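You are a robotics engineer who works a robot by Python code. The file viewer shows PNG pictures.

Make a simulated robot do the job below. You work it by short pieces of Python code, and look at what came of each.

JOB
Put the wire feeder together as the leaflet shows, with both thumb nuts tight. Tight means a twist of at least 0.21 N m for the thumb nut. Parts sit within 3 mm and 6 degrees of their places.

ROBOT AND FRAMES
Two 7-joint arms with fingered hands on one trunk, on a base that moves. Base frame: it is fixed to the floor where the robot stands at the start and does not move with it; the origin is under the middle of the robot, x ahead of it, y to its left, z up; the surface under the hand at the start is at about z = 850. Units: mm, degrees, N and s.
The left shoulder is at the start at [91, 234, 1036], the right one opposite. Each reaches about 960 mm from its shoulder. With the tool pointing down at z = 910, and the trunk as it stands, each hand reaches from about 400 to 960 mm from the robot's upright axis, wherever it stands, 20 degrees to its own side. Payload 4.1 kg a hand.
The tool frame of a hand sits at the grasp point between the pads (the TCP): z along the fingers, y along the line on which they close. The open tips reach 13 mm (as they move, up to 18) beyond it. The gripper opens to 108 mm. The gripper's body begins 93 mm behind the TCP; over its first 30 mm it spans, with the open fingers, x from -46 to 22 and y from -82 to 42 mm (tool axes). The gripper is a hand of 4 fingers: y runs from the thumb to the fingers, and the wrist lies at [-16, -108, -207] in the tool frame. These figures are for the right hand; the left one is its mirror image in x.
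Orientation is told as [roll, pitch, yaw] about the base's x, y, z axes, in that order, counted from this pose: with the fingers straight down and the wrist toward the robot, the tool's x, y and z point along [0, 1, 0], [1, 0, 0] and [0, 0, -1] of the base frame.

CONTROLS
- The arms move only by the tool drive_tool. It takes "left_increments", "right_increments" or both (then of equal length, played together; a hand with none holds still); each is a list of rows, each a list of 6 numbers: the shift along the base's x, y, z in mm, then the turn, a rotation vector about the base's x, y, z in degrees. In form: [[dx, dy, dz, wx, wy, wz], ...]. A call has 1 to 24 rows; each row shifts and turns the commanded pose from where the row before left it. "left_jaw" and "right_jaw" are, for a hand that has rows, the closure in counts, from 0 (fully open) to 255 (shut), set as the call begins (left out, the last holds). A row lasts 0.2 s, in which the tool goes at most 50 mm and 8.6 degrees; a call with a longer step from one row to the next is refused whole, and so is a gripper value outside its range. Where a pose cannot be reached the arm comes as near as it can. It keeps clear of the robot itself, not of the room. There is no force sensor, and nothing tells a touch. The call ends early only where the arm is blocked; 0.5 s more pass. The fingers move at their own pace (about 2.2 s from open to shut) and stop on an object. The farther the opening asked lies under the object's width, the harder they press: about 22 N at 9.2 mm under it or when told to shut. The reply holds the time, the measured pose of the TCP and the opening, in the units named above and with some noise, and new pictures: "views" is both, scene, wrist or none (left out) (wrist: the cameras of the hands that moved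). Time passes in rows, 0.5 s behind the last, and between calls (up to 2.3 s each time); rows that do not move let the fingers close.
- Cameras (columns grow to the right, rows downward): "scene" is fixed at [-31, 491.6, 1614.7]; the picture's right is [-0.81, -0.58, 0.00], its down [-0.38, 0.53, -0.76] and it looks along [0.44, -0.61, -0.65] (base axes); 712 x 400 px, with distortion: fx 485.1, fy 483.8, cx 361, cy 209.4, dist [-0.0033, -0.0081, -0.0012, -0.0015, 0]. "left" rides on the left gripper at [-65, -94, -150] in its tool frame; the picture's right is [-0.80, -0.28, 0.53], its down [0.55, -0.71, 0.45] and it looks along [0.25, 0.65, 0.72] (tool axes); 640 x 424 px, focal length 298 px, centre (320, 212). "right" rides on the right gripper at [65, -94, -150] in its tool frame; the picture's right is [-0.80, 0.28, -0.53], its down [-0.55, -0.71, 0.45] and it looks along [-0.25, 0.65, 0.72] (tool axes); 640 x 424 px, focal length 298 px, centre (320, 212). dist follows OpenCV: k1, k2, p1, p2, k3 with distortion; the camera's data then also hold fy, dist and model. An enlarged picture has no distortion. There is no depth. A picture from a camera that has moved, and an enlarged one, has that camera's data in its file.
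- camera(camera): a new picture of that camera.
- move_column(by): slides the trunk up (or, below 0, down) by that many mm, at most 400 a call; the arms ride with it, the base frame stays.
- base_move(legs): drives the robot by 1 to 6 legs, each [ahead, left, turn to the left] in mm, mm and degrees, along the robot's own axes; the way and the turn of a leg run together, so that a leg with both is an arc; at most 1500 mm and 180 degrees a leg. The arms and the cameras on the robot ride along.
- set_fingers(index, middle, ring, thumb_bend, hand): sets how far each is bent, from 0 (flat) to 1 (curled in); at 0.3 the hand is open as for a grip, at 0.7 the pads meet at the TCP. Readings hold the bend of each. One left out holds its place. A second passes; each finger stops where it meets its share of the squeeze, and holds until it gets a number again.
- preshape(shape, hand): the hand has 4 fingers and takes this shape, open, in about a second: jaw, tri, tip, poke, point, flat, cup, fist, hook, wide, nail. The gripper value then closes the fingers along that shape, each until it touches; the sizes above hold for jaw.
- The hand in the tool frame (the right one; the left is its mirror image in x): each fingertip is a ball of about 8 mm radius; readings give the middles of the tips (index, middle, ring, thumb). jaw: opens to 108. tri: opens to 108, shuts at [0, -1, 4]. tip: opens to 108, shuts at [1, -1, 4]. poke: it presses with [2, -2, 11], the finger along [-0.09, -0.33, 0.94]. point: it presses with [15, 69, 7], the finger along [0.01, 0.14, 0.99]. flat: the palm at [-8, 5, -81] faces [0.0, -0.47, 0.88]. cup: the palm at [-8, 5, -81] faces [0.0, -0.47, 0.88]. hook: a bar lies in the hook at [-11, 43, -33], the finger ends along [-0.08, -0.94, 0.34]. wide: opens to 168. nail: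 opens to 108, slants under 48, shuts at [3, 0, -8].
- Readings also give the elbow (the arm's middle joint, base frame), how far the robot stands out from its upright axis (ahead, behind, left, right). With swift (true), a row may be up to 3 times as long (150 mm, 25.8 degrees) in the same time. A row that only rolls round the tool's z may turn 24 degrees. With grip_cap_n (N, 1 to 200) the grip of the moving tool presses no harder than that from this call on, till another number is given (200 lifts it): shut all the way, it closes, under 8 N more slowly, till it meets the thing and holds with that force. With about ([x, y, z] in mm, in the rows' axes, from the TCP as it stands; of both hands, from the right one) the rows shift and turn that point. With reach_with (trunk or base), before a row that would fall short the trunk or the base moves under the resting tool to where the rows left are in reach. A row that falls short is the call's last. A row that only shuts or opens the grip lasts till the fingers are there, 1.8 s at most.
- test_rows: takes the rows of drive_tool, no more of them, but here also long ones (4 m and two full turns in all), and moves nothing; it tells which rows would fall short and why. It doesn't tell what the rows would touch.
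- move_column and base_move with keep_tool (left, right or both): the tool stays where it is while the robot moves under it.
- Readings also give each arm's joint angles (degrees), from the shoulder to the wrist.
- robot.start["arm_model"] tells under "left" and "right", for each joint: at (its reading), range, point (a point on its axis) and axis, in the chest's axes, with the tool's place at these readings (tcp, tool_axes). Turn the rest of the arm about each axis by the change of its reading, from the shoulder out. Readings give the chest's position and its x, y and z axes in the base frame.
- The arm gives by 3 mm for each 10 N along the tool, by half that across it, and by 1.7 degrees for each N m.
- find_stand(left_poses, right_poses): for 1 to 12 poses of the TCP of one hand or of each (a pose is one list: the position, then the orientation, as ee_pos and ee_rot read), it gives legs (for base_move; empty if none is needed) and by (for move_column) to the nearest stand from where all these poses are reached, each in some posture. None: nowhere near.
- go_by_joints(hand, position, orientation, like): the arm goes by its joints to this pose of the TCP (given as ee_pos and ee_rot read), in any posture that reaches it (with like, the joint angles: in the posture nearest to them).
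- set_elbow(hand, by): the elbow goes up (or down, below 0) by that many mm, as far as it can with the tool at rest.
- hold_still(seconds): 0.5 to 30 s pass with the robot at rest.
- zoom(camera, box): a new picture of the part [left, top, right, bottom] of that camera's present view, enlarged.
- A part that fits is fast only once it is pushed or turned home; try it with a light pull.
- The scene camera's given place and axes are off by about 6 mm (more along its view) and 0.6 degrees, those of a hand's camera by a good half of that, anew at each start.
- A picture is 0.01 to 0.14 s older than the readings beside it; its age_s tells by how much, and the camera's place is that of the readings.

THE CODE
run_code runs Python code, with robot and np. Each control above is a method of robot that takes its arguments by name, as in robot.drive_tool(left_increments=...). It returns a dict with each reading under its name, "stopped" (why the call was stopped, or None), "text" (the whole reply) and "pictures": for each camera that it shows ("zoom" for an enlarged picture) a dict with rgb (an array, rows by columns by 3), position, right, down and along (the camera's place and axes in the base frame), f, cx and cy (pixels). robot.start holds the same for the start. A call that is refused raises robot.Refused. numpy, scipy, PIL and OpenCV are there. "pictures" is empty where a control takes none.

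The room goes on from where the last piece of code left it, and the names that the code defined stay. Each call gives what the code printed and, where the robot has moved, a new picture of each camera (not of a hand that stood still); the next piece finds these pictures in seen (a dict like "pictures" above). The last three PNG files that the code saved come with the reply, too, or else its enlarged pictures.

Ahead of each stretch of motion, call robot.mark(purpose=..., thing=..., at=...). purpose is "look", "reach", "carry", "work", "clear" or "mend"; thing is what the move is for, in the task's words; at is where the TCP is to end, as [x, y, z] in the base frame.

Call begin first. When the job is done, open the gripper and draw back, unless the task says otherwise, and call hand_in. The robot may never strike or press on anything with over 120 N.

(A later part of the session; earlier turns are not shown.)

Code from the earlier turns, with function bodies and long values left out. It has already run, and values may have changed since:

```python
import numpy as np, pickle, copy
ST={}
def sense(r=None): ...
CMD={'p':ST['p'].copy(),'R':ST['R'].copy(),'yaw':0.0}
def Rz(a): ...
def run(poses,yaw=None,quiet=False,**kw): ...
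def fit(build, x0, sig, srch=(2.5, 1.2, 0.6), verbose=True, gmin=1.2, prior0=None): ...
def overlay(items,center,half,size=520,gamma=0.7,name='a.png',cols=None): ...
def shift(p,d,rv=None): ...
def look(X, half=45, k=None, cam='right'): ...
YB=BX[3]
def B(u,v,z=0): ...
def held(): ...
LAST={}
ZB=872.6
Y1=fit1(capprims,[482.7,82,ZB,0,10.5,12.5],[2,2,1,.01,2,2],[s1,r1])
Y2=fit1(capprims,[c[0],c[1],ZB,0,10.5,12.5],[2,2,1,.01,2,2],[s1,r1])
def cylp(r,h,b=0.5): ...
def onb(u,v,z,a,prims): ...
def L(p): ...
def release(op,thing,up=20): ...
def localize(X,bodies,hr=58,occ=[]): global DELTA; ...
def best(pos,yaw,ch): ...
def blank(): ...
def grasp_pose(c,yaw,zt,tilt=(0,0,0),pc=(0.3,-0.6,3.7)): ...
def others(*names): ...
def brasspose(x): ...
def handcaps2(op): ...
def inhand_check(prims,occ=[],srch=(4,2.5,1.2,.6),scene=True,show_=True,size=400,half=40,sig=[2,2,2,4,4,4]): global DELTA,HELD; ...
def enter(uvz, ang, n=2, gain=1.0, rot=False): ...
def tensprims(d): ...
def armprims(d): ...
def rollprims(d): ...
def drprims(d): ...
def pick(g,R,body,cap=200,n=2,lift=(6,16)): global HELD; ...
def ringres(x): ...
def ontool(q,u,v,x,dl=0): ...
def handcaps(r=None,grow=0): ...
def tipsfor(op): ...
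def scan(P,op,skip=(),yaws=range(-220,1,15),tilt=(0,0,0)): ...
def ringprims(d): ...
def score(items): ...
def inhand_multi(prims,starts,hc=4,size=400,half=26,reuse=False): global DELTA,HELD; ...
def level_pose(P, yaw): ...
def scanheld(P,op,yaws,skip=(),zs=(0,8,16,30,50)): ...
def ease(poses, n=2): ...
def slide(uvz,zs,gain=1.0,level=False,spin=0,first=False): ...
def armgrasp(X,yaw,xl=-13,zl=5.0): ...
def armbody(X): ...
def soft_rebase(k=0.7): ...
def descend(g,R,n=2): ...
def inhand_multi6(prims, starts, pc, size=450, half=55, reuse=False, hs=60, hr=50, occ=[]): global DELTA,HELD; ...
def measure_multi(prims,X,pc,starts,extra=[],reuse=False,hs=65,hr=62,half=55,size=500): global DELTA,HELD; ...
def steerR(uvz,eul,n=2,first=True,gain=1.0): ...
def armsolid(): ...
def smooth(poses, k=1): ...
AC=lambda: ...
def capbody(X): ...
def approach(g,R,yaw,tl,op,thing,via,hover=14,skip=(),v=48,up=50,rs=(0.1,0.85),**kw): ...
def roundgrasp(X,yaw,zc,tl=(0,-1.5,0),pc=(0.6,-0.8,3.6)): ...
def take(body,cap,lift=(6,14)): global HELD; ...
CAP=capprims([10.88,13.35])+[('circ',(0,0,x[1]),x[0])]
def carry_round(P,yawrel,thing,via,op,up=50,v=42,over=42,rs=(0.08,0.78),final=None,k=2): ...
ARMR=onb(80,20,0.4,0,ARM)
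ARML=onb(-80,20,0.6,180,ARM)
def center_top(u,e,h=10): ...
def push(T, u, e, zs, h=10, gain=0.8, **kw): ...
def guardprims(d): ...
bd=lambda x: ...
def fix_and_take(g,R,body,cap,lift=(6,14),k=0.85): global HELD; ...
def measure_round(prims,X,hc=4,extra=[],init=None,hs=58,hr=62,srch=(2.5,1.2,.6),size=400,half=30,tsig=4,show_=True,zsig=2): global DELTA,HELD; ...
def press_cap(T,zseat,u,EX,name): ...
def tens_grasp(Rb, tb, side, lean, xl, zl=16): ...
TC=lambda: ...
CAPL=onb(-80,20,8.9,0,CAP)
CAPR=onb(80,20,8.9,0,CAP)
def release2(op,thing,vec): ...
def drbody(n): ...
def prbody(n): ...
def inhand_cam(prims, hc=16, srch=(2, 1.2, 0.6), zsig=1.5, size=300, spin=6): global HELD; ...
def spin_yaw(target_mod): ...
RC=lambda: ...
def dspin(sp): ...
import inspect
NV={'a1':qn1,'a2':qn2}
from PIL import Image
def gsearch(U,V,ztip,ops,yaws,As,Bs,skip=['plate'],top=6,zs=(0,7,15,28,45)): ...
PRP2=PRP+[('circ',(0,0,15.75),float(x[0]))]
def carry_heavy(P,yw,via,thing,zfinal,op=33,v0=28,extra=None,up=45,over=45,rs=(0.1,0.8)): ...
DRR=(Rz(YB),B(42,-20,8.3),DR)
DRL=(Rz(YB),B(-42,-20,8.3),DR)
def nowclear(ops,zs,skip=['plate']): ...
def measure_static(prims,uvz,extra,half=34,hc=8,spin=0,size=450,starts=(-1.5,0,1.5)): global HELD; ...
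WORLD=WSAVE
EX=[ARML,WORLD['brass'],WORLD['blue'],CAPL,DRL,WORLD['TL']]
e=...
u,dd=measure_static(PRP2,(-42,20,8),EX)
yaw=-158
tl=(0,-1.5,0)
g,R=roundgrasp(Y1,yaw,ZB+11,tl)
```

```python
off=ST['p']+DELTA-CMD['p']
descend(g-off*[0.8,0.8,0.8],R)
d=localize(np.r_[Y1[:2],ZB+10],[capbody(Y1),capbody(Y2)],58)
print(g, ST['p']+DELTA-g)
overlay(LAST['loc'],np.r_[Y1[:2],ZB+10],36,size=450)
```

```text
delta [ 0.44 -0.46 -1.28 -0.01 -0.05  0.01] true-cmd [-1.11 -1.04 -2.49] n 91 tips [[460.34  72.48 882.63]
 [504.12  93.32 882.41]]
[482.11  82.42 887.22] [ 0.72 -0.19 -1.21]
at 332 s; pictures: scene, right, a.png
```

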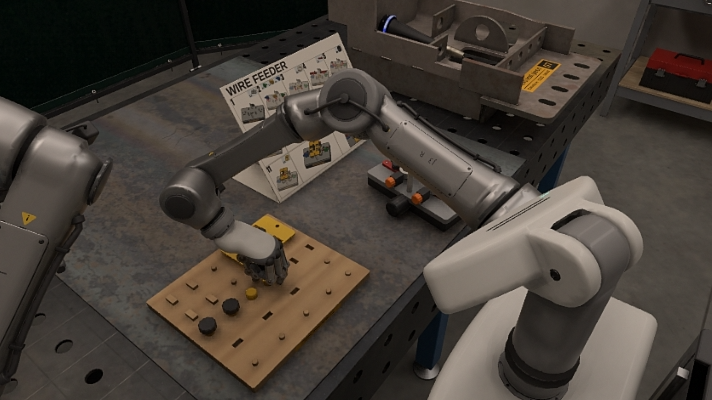

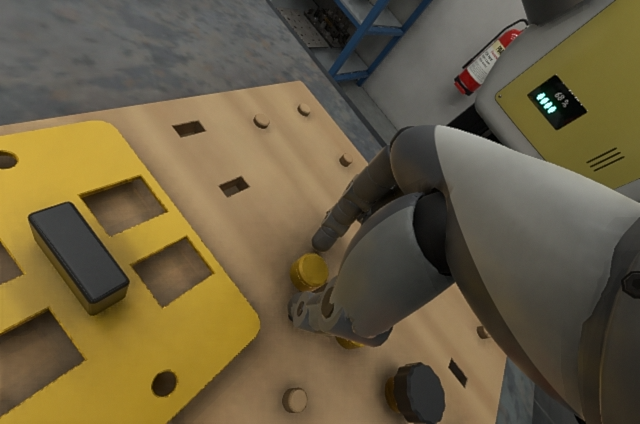

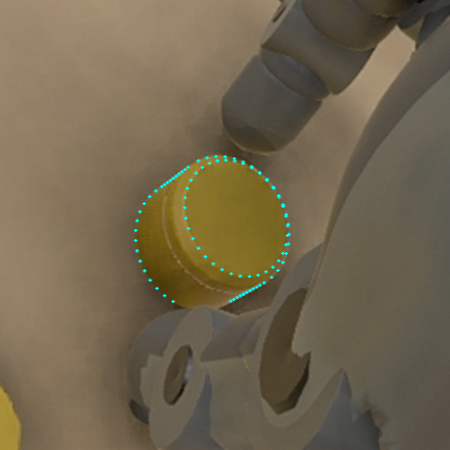

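```python
b=capbody(Y1)
fix_and_take(g-[0,0,0.8],R,(b[0],b[1]),10,lift=(6,14))
inhand_cam(CAP,hc=13,spin=0.01,zsig=0.8)
print(ST['r']['right_fingertips'],ST['r']['right_opening'],held()[1], held()[0][:,2])
```

```text
t 333.2 stop None | tcp [482.91  82.71 887.47] rpy [   0.01   -1.66 -157.5 ] | cmd-diff [-1.04 -0.57 -1.03] [-0.07  0.14  0.5 ] | open 17.4 tips [-0.2, 16.0, 4.5] [-0.1, -16.8, 2.6] q [ 109.   30. -126.   69.  -36.   96.   13.]
change [-0.26  0.21  0.03  0.28  0.76 -0.  ] inhand [ 0.06 -0.35 13.56] top px [315.03 269.08]
[[-0.2, 16.0, 4.5], [-8.9, -3.3, -61.1], [-27.9, -6.2, -70.1], [-0.1, -16.8, 2.6]] 16.9 [484.09  81.56 887.57] [-0.01  0.01  1.  ]
at 334 s; pictures: scene, right, a.png
```

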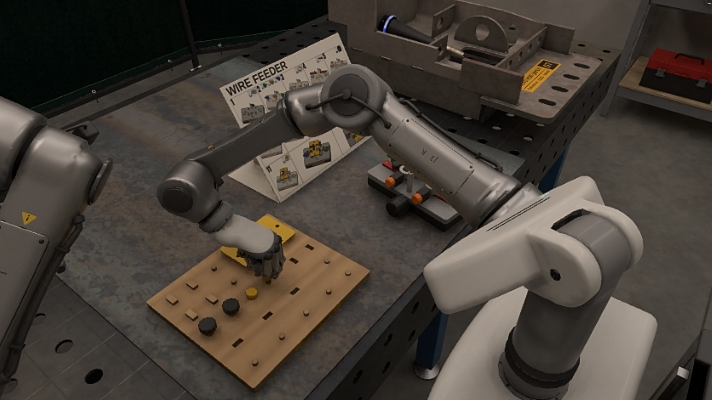

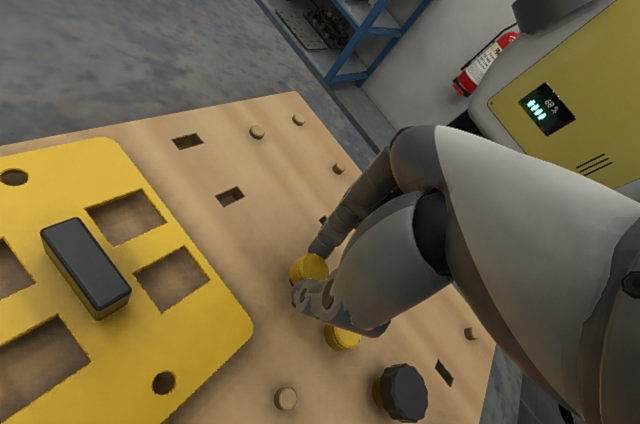

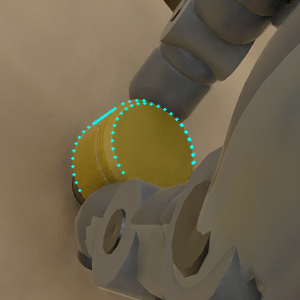

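```python
r=carry_round(B(-42.2,20.4,38.5),-152,'yellow cap',[np.array([440,-30,965.]),np.array([355,-260,1003.])],18,up=40,v=40,over=46,final=12)
PRL=(Rz(YB),B(-42.4,20.6,8.4),PRP2); PRR=(Rz(YB),B(41.85,20.7,8.4),PRP2)
EX=[ARML,WORLD['brass'],WORLD['blue'],CAPL,DRL,PRL,WORLD['TL']]
u,e,sp=measure_round(CAP,B(-42,20,40),hc=8,extra=EX,size=500)
```

```text
17 every row is in reach [('armL', 3.6, 'th tip', 14), ('prL', 3.7, 'th tip', 14), ('base4', 10.6, 'th base', 14), ('base3', 11.4, 'th mid', 14)] tilt [-0.75 -1.95 -0.  ]
t 338.7 stop None | tcp [ 339.49 -337.86  949.18] rpy [  -0.55   -2.1  -162.29] | cmd-diff [-0.09 -1.76 -2.99] [-0.24  0.08  0.47] | open 16.8 tips [-0.2, 16.0, 4.5] [-0.1, -16.8, 2.6] q [ 115.   88. -132.   90.  -70.  107.   -9.]
MEAS uvz [-41.72  18.36  35.44] lean [ 1.08 -0.38] spin 6.0 sd [0.08 0.08 0.08] | true-cmd [ 0.16 -1.92 -3.55] inhand [ 0.15 -0.25 13.08] n [67, 53]
at 339 s; pictures: scene, right, a.png
```

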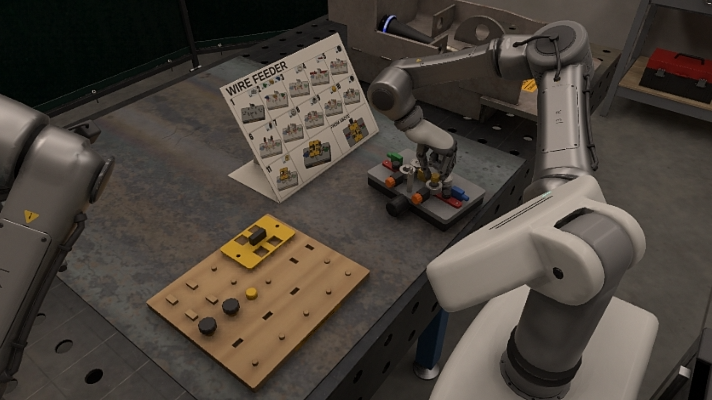

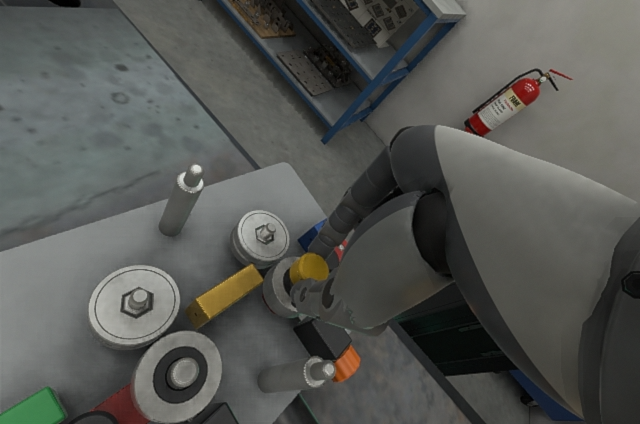

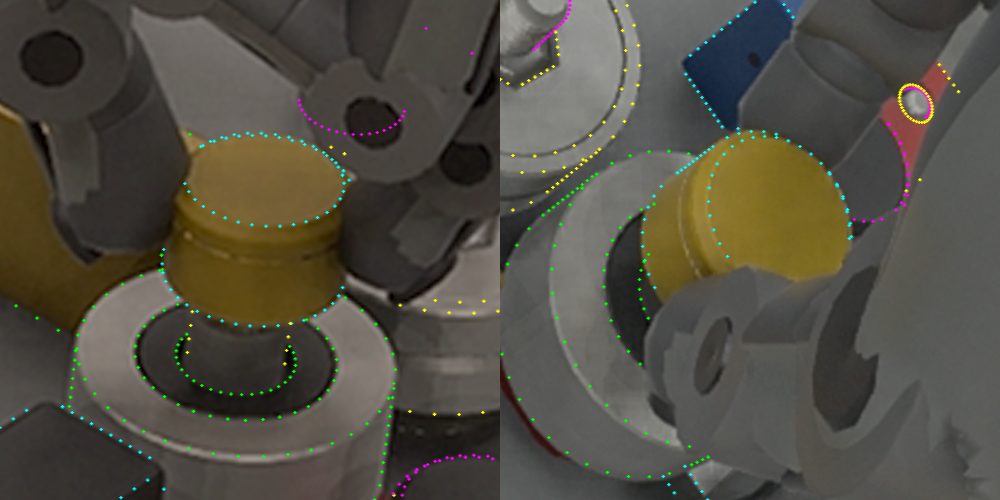

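```python
TLx=(-42.2,20.3)
slide((*TLx,0),[34.6],gain=0.85,level=True)
u,e,sp=measure_round(CAP,B(-42,20,40),hc=8,extra=EX,size=400)
if np.hypot(u[0]-TLx[0],u[1]-TLx[1])<1.0:
    slide((*TLx,0),[32,29.5],gain=0.6)
    u,e,sp=measure_round(CAP,B(-42,20,36),hc=8,extra=EX,size=500)
```

```text
MEAS uvz [-42.    19.46  35.15] lean [0.07 0.32] spin 6.0 sd [0.08 0.09 0.08] | true-cmd [ 0.39 -2.41 -3.02] inhand [ 0.19  0.01 13.07] n [70, 59]
MEAS uvz [-42.28  20.42  29.92] lean [-0.78  0.95] spin 6.0 sd [0.08 0.08 0.08] | true-cmd [-0.17 -2.14 -2.19] inhand [ 0.14 -0.56 13.45] n [66, 54]
at 341 s; pictures: scene, right, a.png
```

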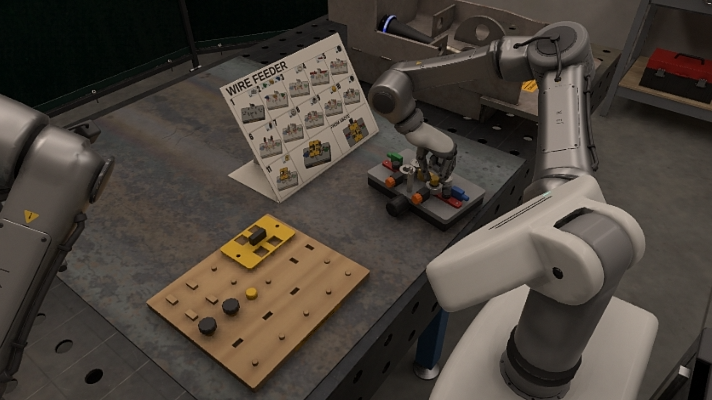

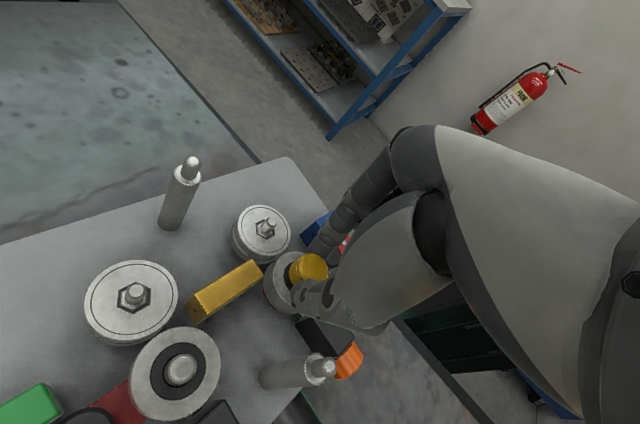

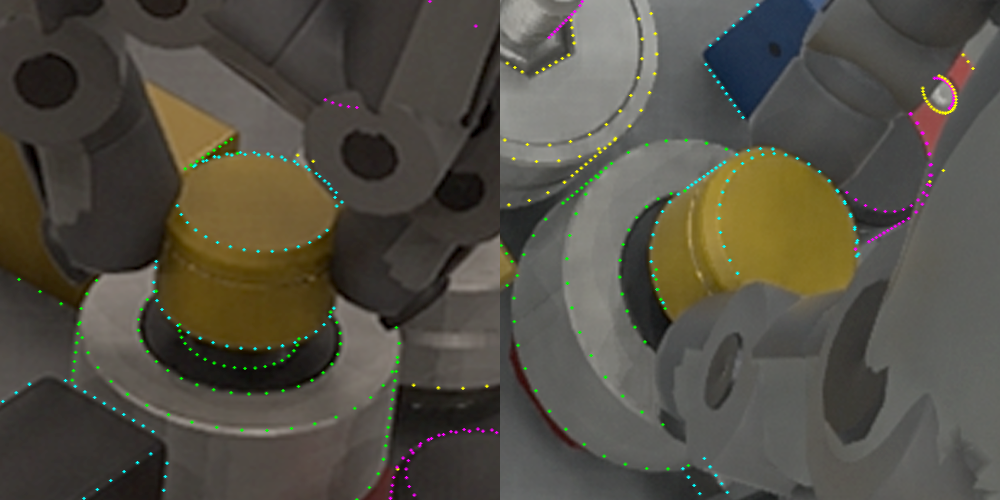

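```python
u1,u2=press_cap(TLx,25.4,u,EX,'yellow cap')
print(ST['r']['right_fingertips'],ST['r']['right_opening'])
```

```text
MEAS uvz [-42.18  19.17  24.79] lean [-0.93  0.7 ] spin 0.0 sd [0.09 0.08 0.09] | true-cmd [-0.46 -1.92  4.68] inhand [ 1.54 -0.21 11.95] n [44, 60]
MEAS uvz [-42.15  20.18  25.18] lean [-0.51  0.84] spin 0.0 sd [0.1  0.08 0.08] | true-cmd [-0.2  -1.9  -2.34] inhand [ 0.67 -0.53 13.41] n [58, 54]
[[0.9, 14.7, 4.6], [-9.6, -3.5, -62.6], [-26.7, -3.6, -70.2], [0.0, -15.9, 3.1]] 14.4
at 343 s; pictures: scene, right, a.png
```

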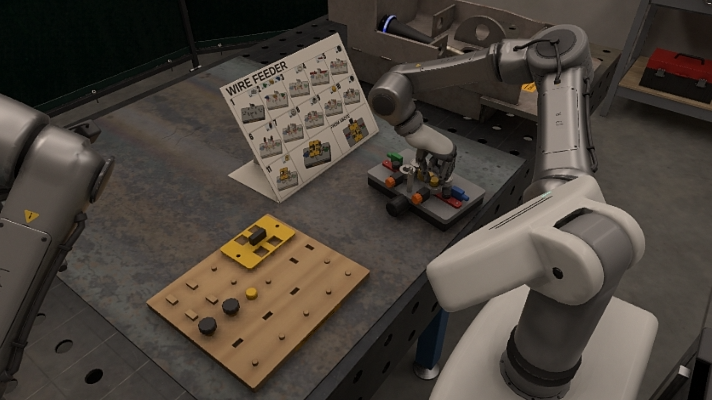

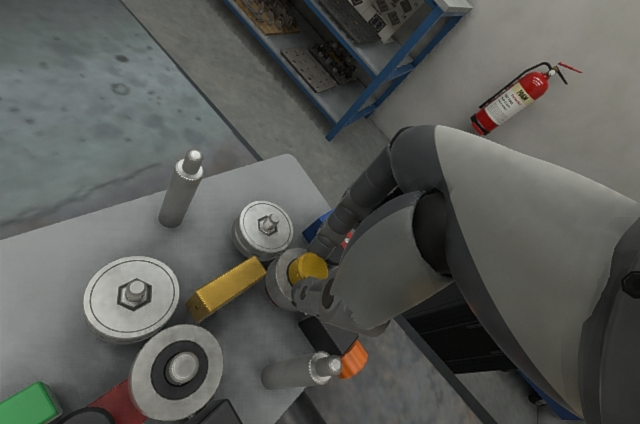

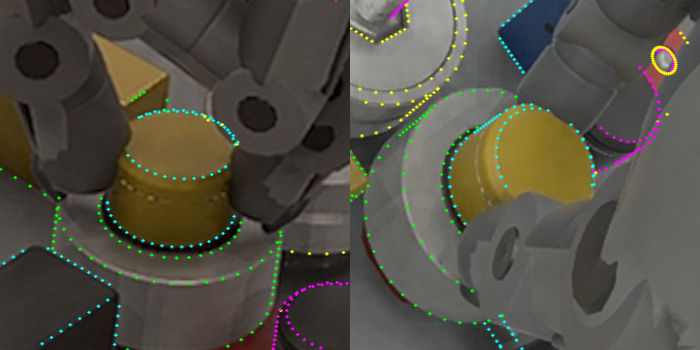

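```python
run([(CMD['p']+[0,0,2.5],CMD['R'])],quiet=True)
u2,e2,_=measure_round(CAP,B(*TLx,32),hc=8,init=(*TLx,25.6),extra=EX,size=450,srch=(2,1,.6),zsig=1)
```

```text
MEAS uvz [-42.27  20.08  25.51] lean [-0.8   0.16] spin 0.0 sd [0.1  0.08 0.09] | true-cmd [-0.27 -2.2  -3.94] inhand [ 0.43 -0.53 13.98] n [58, 55]
at 344 s; pictures: scene, a.png
```

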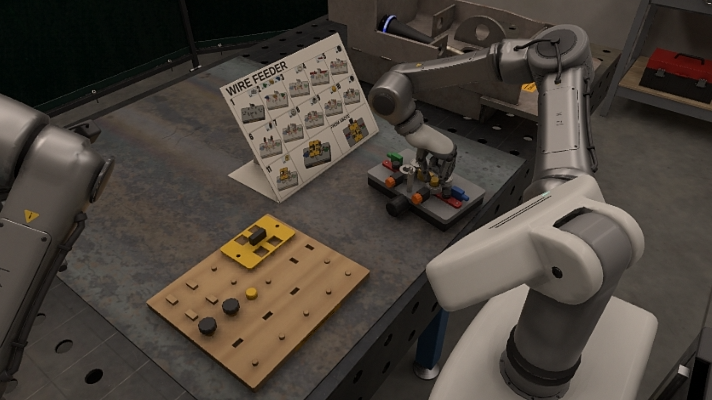

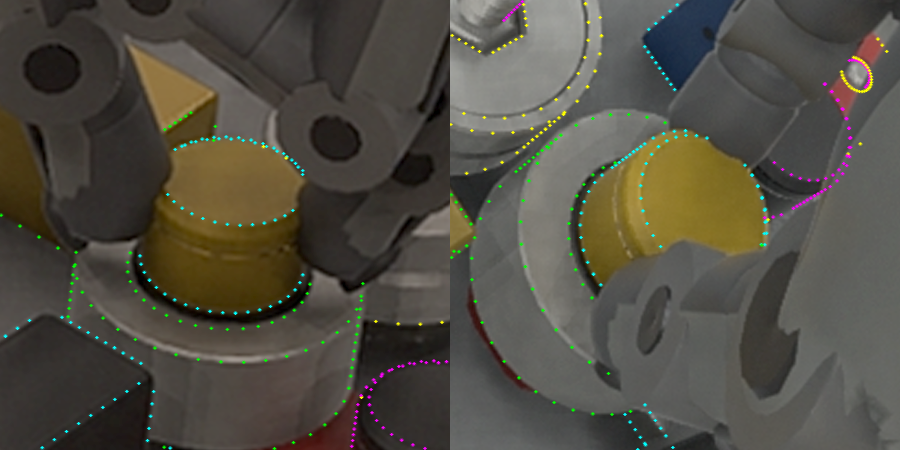

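```python
release(27,'yellow cap',up=18)
WORLD['ycL']=onb(*TLx,25.2,0,cylp(11,14))
u,dd=measure_static(CAP,(*TLx,25.2),EX,hc=7,half=28,size=350,starts=(0,))
YCL=(Rz(YB),B(*u),CAP)
del WORLD['y2']
yaw=-142; tl=(0,-1.5,0)
g,R=roundgrasp(Y2,yaw,ZB+11,tl)
r=approach(g,R,yaw,tl,31,'yellow cap',[np.array([365,-250,1005.]),np.array([468,50,965.])],hover=14,up=42,rs=(0.15,0.85))
d=localize(np.r_[Y2[:2],ZB+10],[capbody(Y2)],45)
NV['b1']=look([482.4,178.8,ZB+15],28); NV['dB']=DELTA.copy()
```

```text
t 346.0 stop None | tcp [ 338.23 -333.81  961.03] rpy [   0.03   -1.18 -162.38] | cmd-diff [-1.   -0.05 -0.51] [0.06 0.02 0.4 ] | open 26.3 tips [-0.2, 21.9, 4.9] [-1.6, -22.2, 3.3] q [ 114.   90. -128.   91.  -71.  109.   -8.]
STATIC uvz [-42.24  20.    24.89] lean [0.18 0.5 ] [(112, np.float64(-0.3))] delta [ 1.33 -0.81 -1.22]
every row is in reach [('nut1', 11.8, 'th mid', 15), ('base4', 21.0, 'th tip', 0), ('base3', 23.8, 'th tip', 0), ('ycL', 32.0, 'th tip', 0)]
t 349.9 stop None | tcp [484.15 125.82 900.19] rpy [   0.33   -1.81 -141.83] | cmd-diff [ 0.78 -1.35 -1.03] [-0.45  0.05  0.18] | open 29.4 tips [-0.7, 24.0, 4.8] [-2.4, -24.5, 2.6] q [ 106.   26. -114.   65.  -49.  104.    8.]
delta [-0.05 -0.02  0.13  0.    0.02  0.  ] true-cmd [ 0.73 -1.38 -0.9 ] n 75 tips [[464.7  111.41 896.28]
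 [501.81 142.76 896.93]]
at 350 s; pictures: scene, right, a.png
```

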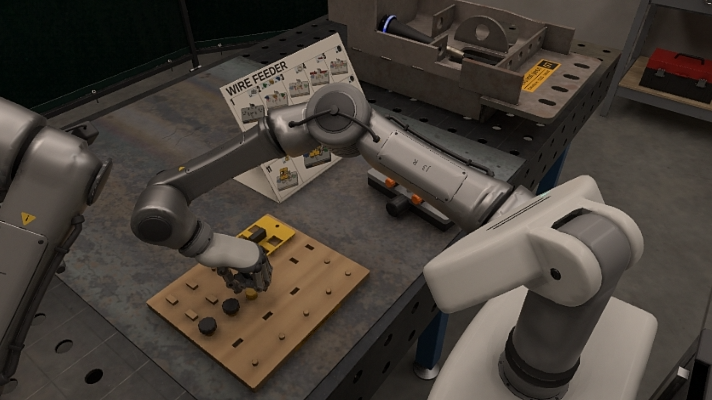

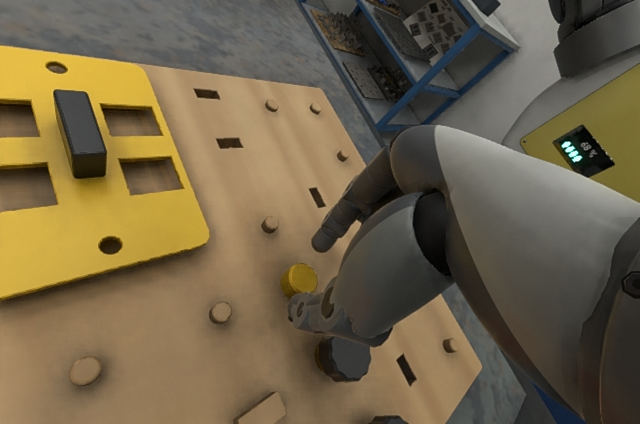

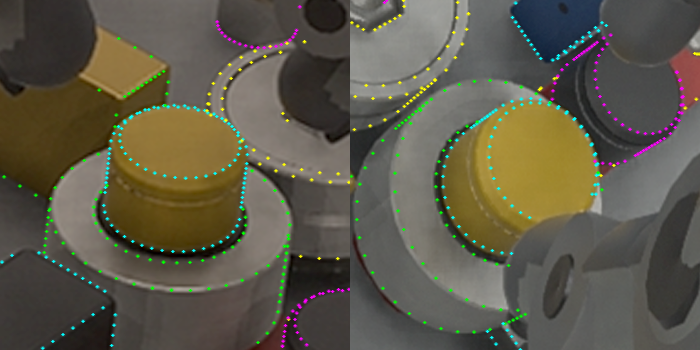

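```python
off=ST['p']+DELTA-CMD['p']
descend(g-off*[0.7,0.7,0.9],R)
d=localize(np.r_[Y2[:2],ZB+10],[capbody(Y2)],45)
print(g, ST['p']+DELTA-g)
overlay(LAST['loc'],np.r_[Y2[:2],ZB+10],36,size=400)
```

```text
delta [-0.15 -0.49 -0.45 -0.01  0.01  0.01] true-cmd [ 0.17 -2.32 -1.55] n 90 tips [[463.63 111.44 882.41]
 [500.75 142.77 883.14]]
[483.37 127.17 887.22] [-0.34 -1.36 -0.73]
at 351 s; pictures: scene, right, a.png
```

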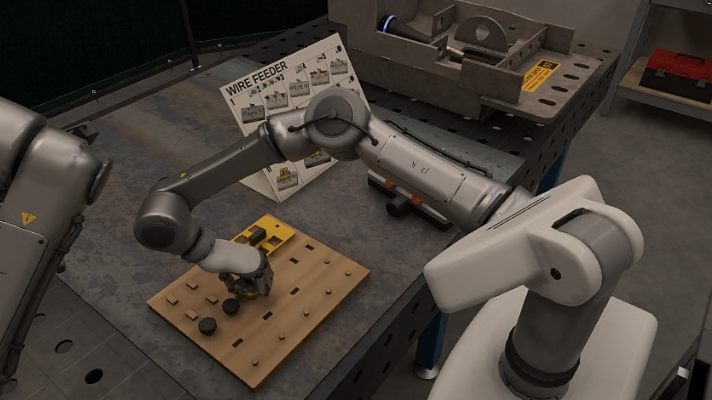

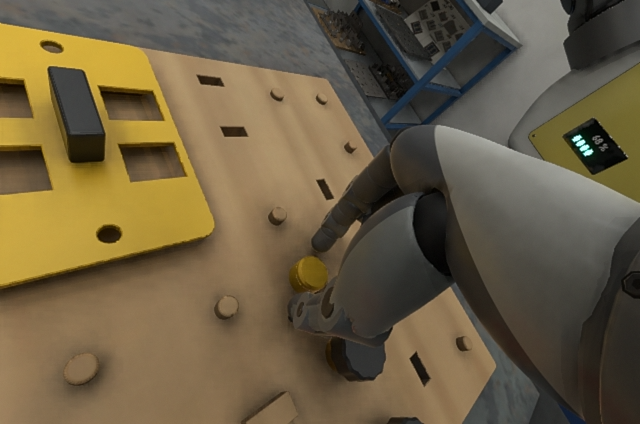

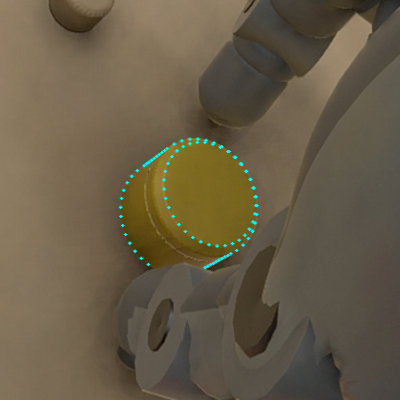

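```python
b=capbody(Y2)
fix_and_take(g-[0,0,0.5],R,(b[0],b[1]),10,lift=(6,14))
inhand_cam(CAP,hc=13,spin=0.01,zsig=0.8)
print(ST['r']['right_fingertips'],ST['r']['right_opening'],held()[1], held()[0][:,2])
```

```text
t 352.7 stop None | tcp [482.12 128.68 886.21] rpy [   0.18   -1.67 -141.75] | cmd-diff [-1.04 -0.61 -2.02] [-0.25  0.03  0.26] | open 15.7 tips [1.4, 14.1, 4.1] [-1.0, -18.1, 3.2] q [ 106.   25. -114.   65.  -49.  103.    8.]
change [ 2.08 -0.14 -0.27 -0.56 -0.55 -0.  ] inhand [ 2.38 -1.29 13.91] top px [310.75 268.63]
[[1.4, 14.1, 4.1], [-8.7, -2.3, -63.1], [-26.5, -5.3, -71.0], [-1.0, -18.1, 3.2]] 15.7 [484.16 124.65 886.9 ] [0.01 0.   1.  ]
at 354 s; pictures: scene, right, a.png
```

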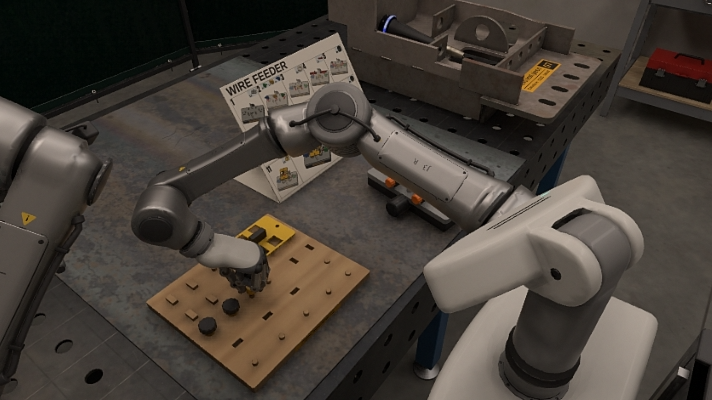

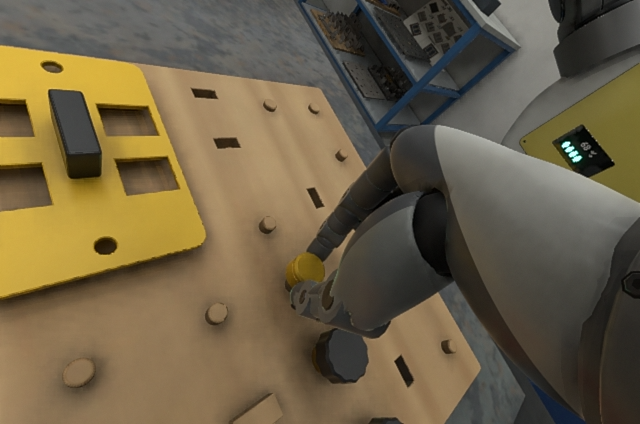

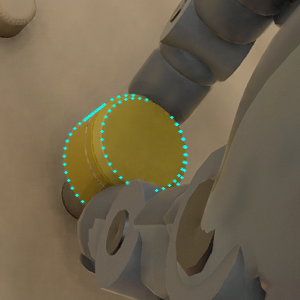

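```python
r=robot.hold_still(seconds=1.0); sense(r)
inhand_cam(CAP,hc=13,spin=0.01,zsig=0.8)
print(ST['r']['right_fingertips'],ST['r']['right_opening'])
```

```text
change [ 0.18 -0.29 -0.39 -0.48  0.23 -0.  ] inhand [ 2.61 -1.47 13.52] top px [310.69 268.67]
[[1.4, 14.1, 4.1], [-9.2, -1.4, -65.0], [-27.0, -3.6, -71.4], [-1.0, -18.1, 3.2]] 15.3
at 355 s; pictures: scene, a.png
```

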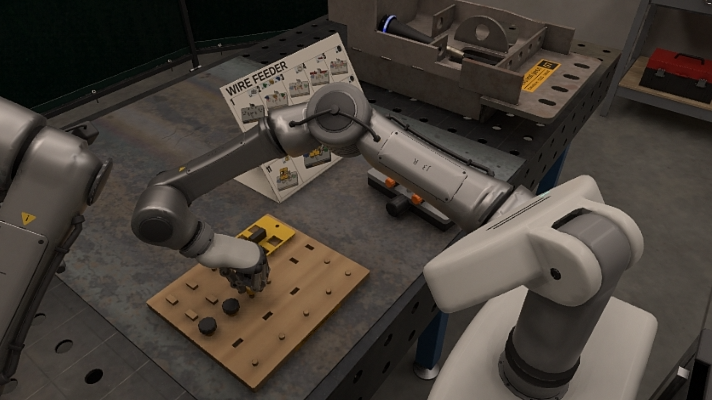

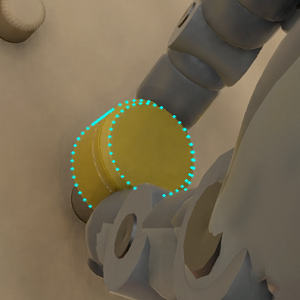

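```python
TRx=(41.9,20.4)
r=carry_round(B(*TRx,39),-126,'yellow cap',[np.array([470,20,970.]),np.array([428,-270,1003.])],18,up=42,v=38,over=46,final=12)
EX=[ARMR,WORLD['brass'],WORLD['green'],CAPR,DRR,PRR,WORLD['TR']]
u,e,sp=measure_round(CAP,B(42,20,40),hc=8,extra=EX,size=500)
```

```text
18 every row is in reach [('armR', 3.3, 'th tip', 15), ('prR', 4.5, 'th tip', 15), ('brass', 6.1, 'ix tip', 15), ('TR', 6.7, 'th tip', 15)] tilt [ 0.51 -0.59 -0.  ]
t 359.0 stop None | tcp [ 419.6  -350.91  950.16] rpy [   0.4    -0.43 -136.43] | cmd-diff [ 0.38 -0.26 -2.46] [ 0.19 -0.04  0.33] | open 15.3 tips [1.4, 14.1, 4.1] [-0.3, -18.4, 3.8] q [ 112.   82. -126.   84.  -82.  103.  -32.]
MEAS uvz [43.09 19.02 36.76] lean [-0.12 -0.53] spin 16.1 sd [0.08 0.09 0.09] | true-cmd [-0.08 -0.68 -3.27] inhand [ 3.98 -1.5  12.5 ] n [63, 66]
at 359 s; pictures: scene, right, a.png
```

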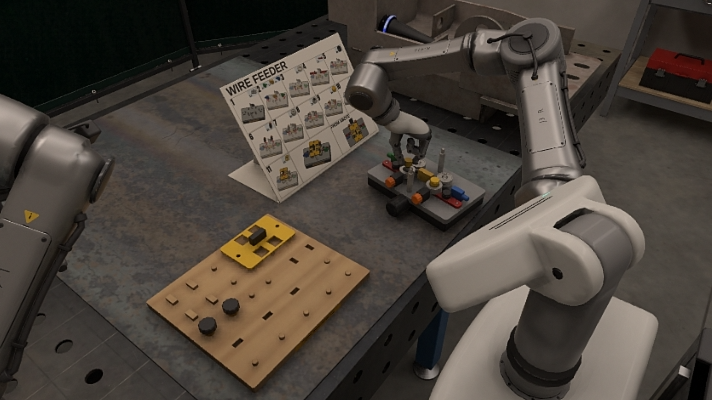

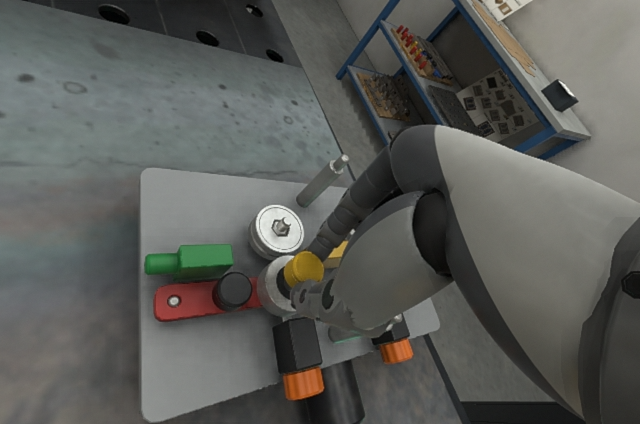

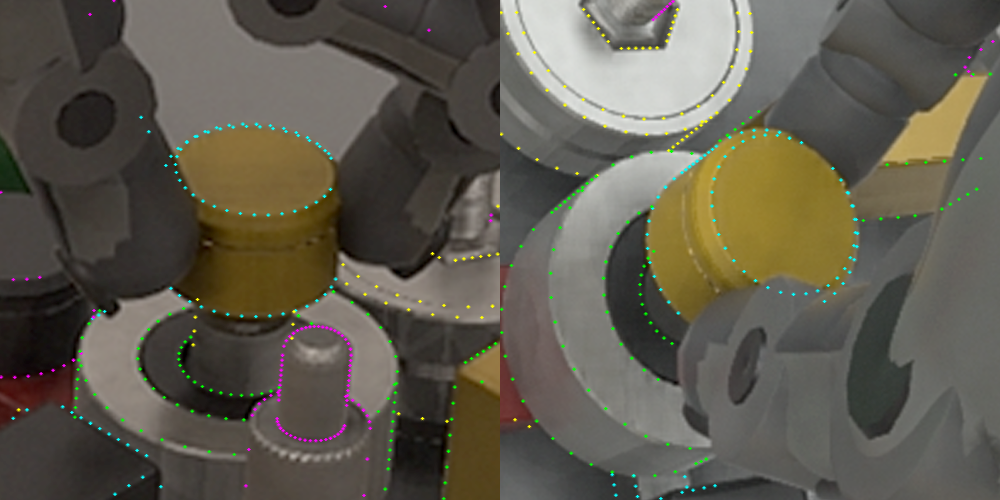

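```python
slide((*TRx,0),[34.8],gain=0.85,level=False)
u,e,sp=measure_round(CAP,B(42,20,40),hc=8,extra=EX,size=400)
if np.hypot(u[0]-TRx[0],u[1]-TRx[1])<1.0:
    slide((*TRx,0),[32,29],gain=0.6)
    u,e,sp=measure_round(CAP,B(42,20,36),hc=8,extra=EX,size=500)
print(ST['r']['right_fingertips'],ST['r']['right_opening'])
```

```text
MEAS uvz [42.8  19.45 35.16] lean [ 0.1  -0.94] spin 16.2 sd [0.08 0.09 0.09] | true-cmd [ 0.62 -1.78 -2.77] inhand [ 3.74 -1.57 12.64] n [60, 59]
[[1.4, 14.1, 4.1], [-9.2, -1.4, -65.0], [-27.0, -3.6, -71.4], [0.3, -17.7, 3.4]] 15.3
at 360 s; pictures: scene, a.png
```

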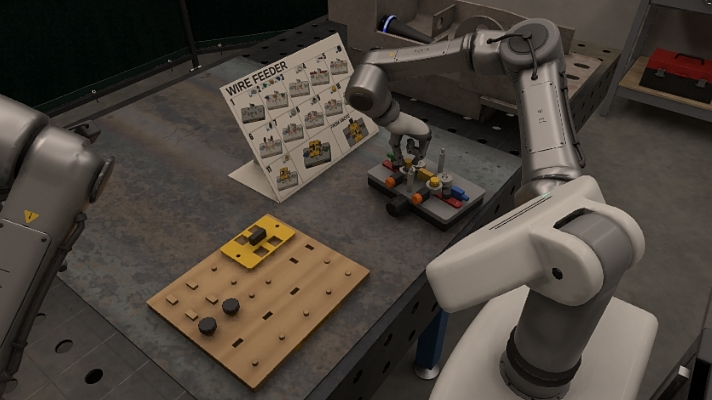

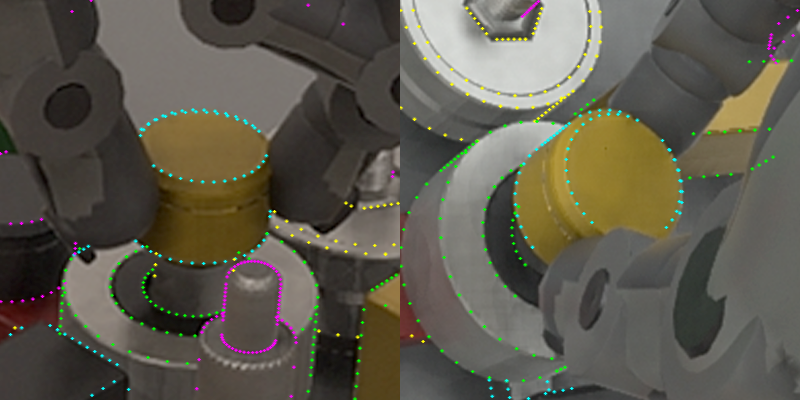

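```python
slide((41.9,20.3,0),[34,32,29],gain=0.9)
u,e,sp=measure_round(CAP,B(42,20,36),hc=8,extra=EX,size=500)
print(ST['r']['right_fingertips'],ST['r']['right_opening'])
```

```text
MEAS uvz [41.35 19.41 31.6 ] lean [-4.4  -3.56] spin 16.1 sd [0.09 0.1  0.1 ] | true-cmd [-0.48 -1.95 -1.43] inhand [ 4.32 -1.45 11.39] n [51, 57]
[[1.2, 14.9, 4.6], [-9.2, -1.4, -65.0], [-27.0, -3.6, -71.4], [0.5, -15.4, 2.3]] 16.1
at 361 s; pictures: scene, right, a.png
```

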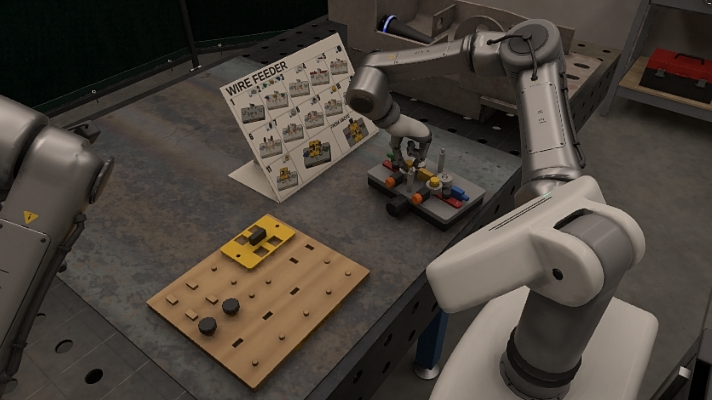

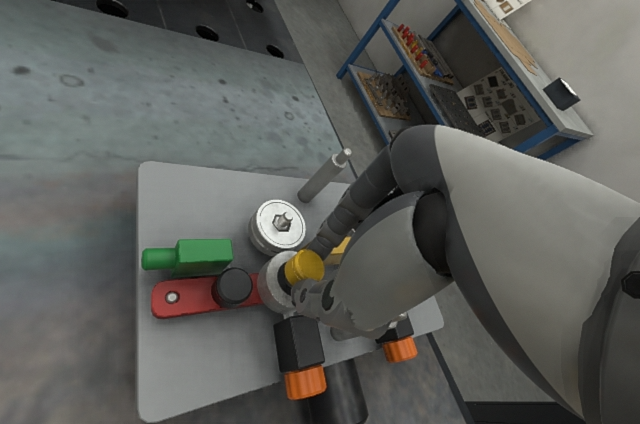

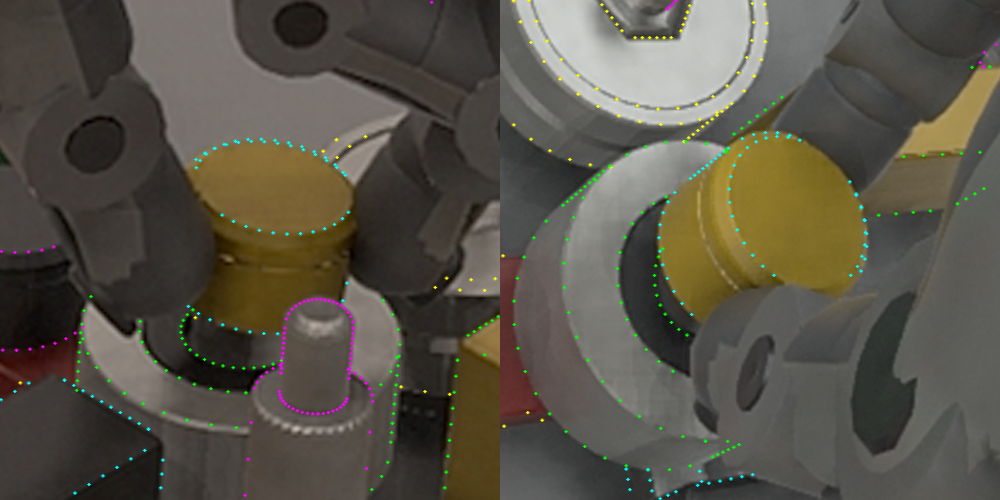

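```python
push((42.0,20.4),u,e,[31.6,30.6],h=9,gain=1.0)
u,e,sp=measure_round(CAP,B(42,20,36),hc=8,extra=EX,size=500)
print(ST['r']['right_fingertips'],ST['r']['right_opening'])
```

```text
MEAS uvz [42.37 20.53 27.36] lean [-0.53 -4.1 ] spin 16.0 sd [0.1 0.1 0.1] | true-cmd [ 0.01 -2.71 -3.28] inhand [ 3.41 -1.09 12.77] n [49, 57]
[[1.2, 14.9, 4.6], [-9.2, -1.4, -65.0], [-27.0, -3.6, -71.4], [0.5, -15.4, 2.3]] 16.0
at 361 s; pictures: scene, right, a.png
```

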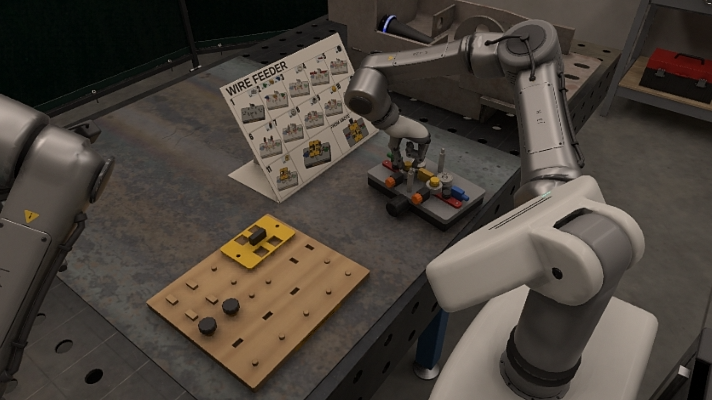

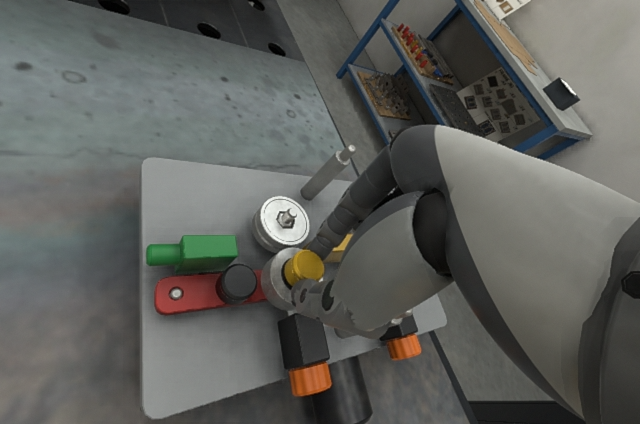

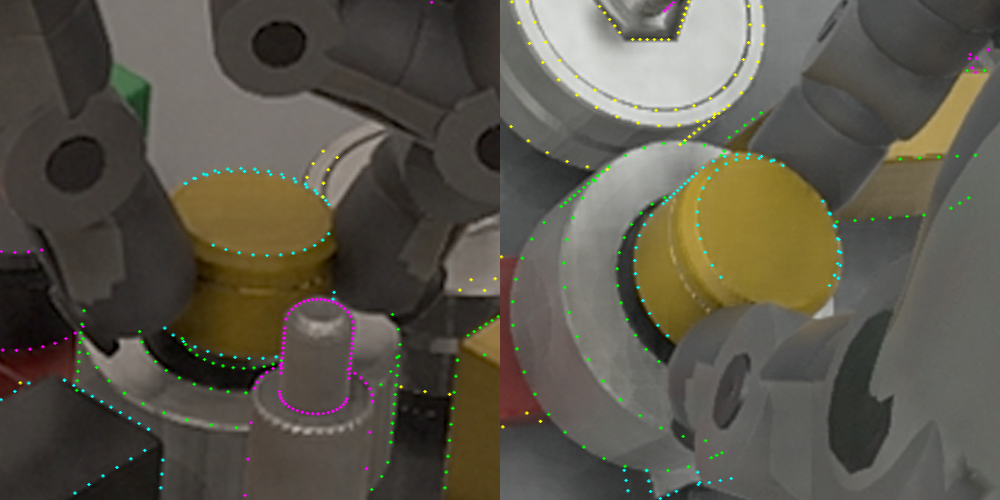

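```python
robot.mark(purpose='work',thing='yellow cap',at=L(ST['p']-[0,0,4]))
d=Rz(YB)@np.array([-0.3,0.7,0]); c=CMD['p'].copy(); D=u[2]-24.9+9.5
run([(c+d,CMD['R'])]+[(c+d-[0,0,D*a],CMD['R']) for a in (.35,.7,1)],right_jaw=255,grip_cap_n=200,quiet=True)
u1,e1,_=measure_round(CAP,B(*TRx,32),hc=8,init=(*TRx,25.3),extra=EX,size=500,srch=(2,1,.6),zsig=1)
print(ST['r']['right_fingertips'],ST['r']['right_opening'])
```

```text
MEAS uvz [42.27 20.58 24.75] lean [-0.66  0.09] spin 0.0 sd [0.1 0.1 0.1] | true-cmd [-0.9  -2.1   4.61] inhand [ 5.01 -0.94 11.33] n [46, 62]
[[0.8, 13.3, 3.1], [-9.2, -1.4, -65.0], [-27.0, -3.6, -71.4], [0.5, -15.4, 2.3]] 15.1
at 362 s; pictures: scene, right, a.png
```

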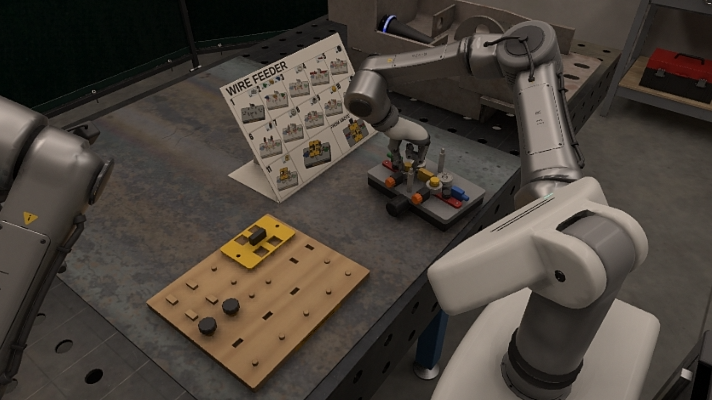

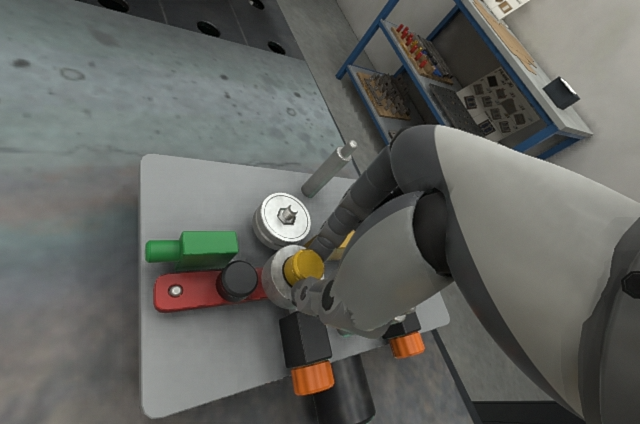

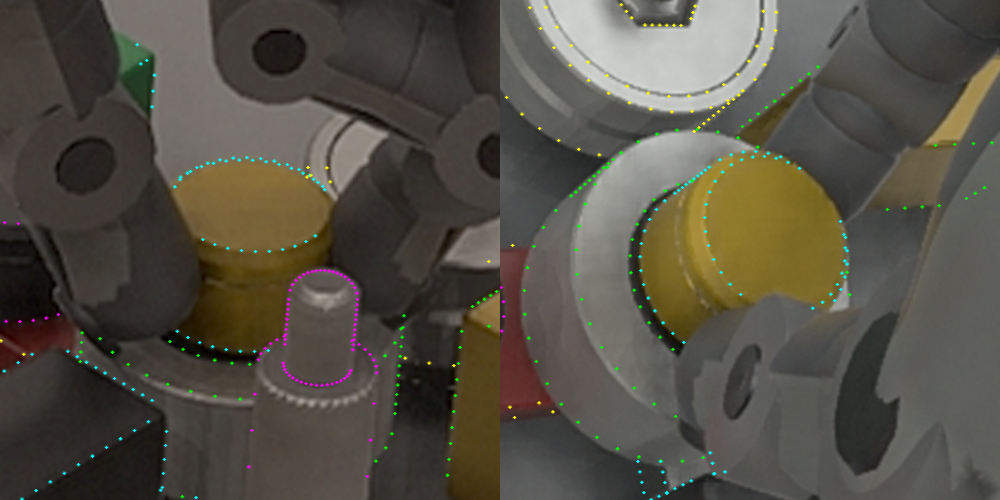

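```python
c=CMD['p'].copy(); run([(c+[0,0,6],CMD['R']),(c+[0,0,11.6],CMD['R'])],quiet=True)
u2,e2,_=measure_round(CAP,B(*TRx,32),hc=8,init=(*TRx,25.5),extra=EX,size=450,srch=(2,1,.6),zsig=1)
print(ST['r']['right_fingertips'],ST['r']['right_opening'])
```

```text
MEAS uvz [42.47 20.27 25.35] lean [ 0.03 -0.28] spin 0.0 sd [0.1 0.1 0.1] | true-cmd [-0.29 -2.67 -5.22] inhand [ 4.55 -0.76 12.48] n [48, 64]
[[0.8, 13.3, 3.1], [-9.2, -1.4, -65.0], [-27.0, -3.6, -71.4], [-0.1, -16.3, 2.8]] 14.7
at 363 s; pictures: scene, a.png
```

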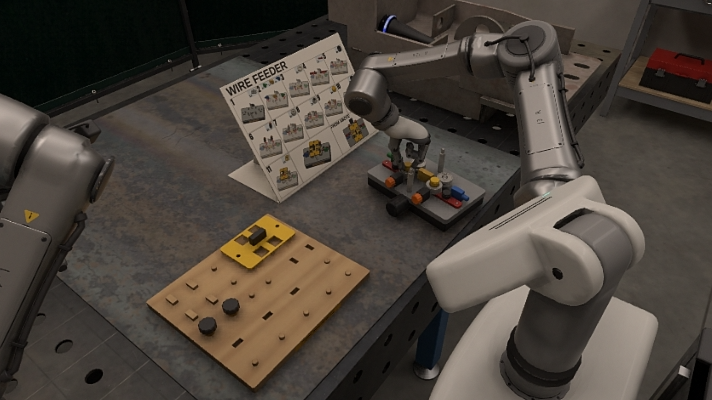

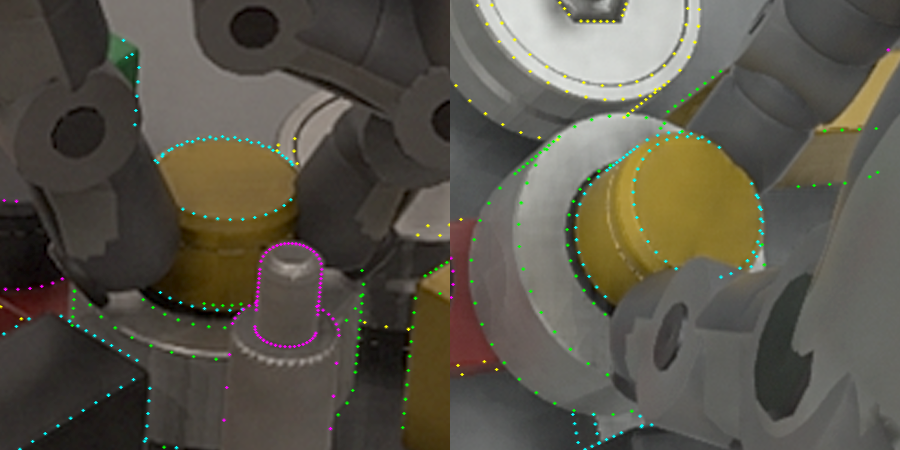

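```python
release(27,'yellow cap',up=18)
WORLD['ycR']=onb(*TRx,24.9,0,cylp(11,14))
u,dd=measure_static(CAP,(*TRx,25.0),EX,hc=7,half=28,size=350,starts=(0,))
YCR=(Rz(YB),B(*u),CAP)
qs=look([483,206,ZB+15],55,cam='scene'); NV['s']=qs
Image.fromarray(qs['rgb']).save('n.png')
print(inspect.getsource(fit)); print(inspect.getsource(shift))
```

```text
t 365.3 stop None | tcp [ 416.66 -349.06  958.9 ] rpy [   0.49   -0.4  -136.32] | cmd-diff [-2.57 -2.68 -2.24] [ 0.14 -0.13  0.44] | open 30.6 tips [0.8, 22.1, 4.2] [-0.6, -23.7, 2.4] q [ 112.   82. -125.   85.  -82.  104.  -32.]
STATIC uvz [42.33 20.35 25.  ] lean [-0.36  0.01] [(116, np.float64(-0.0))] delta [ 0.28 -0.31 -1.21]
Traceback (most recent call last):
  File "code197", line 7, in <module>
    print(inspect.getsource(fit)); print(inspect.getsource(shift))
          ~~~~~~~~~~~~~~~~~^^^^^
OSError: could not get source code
at 365 s; pictures: scene, right, a.png, n.png
```

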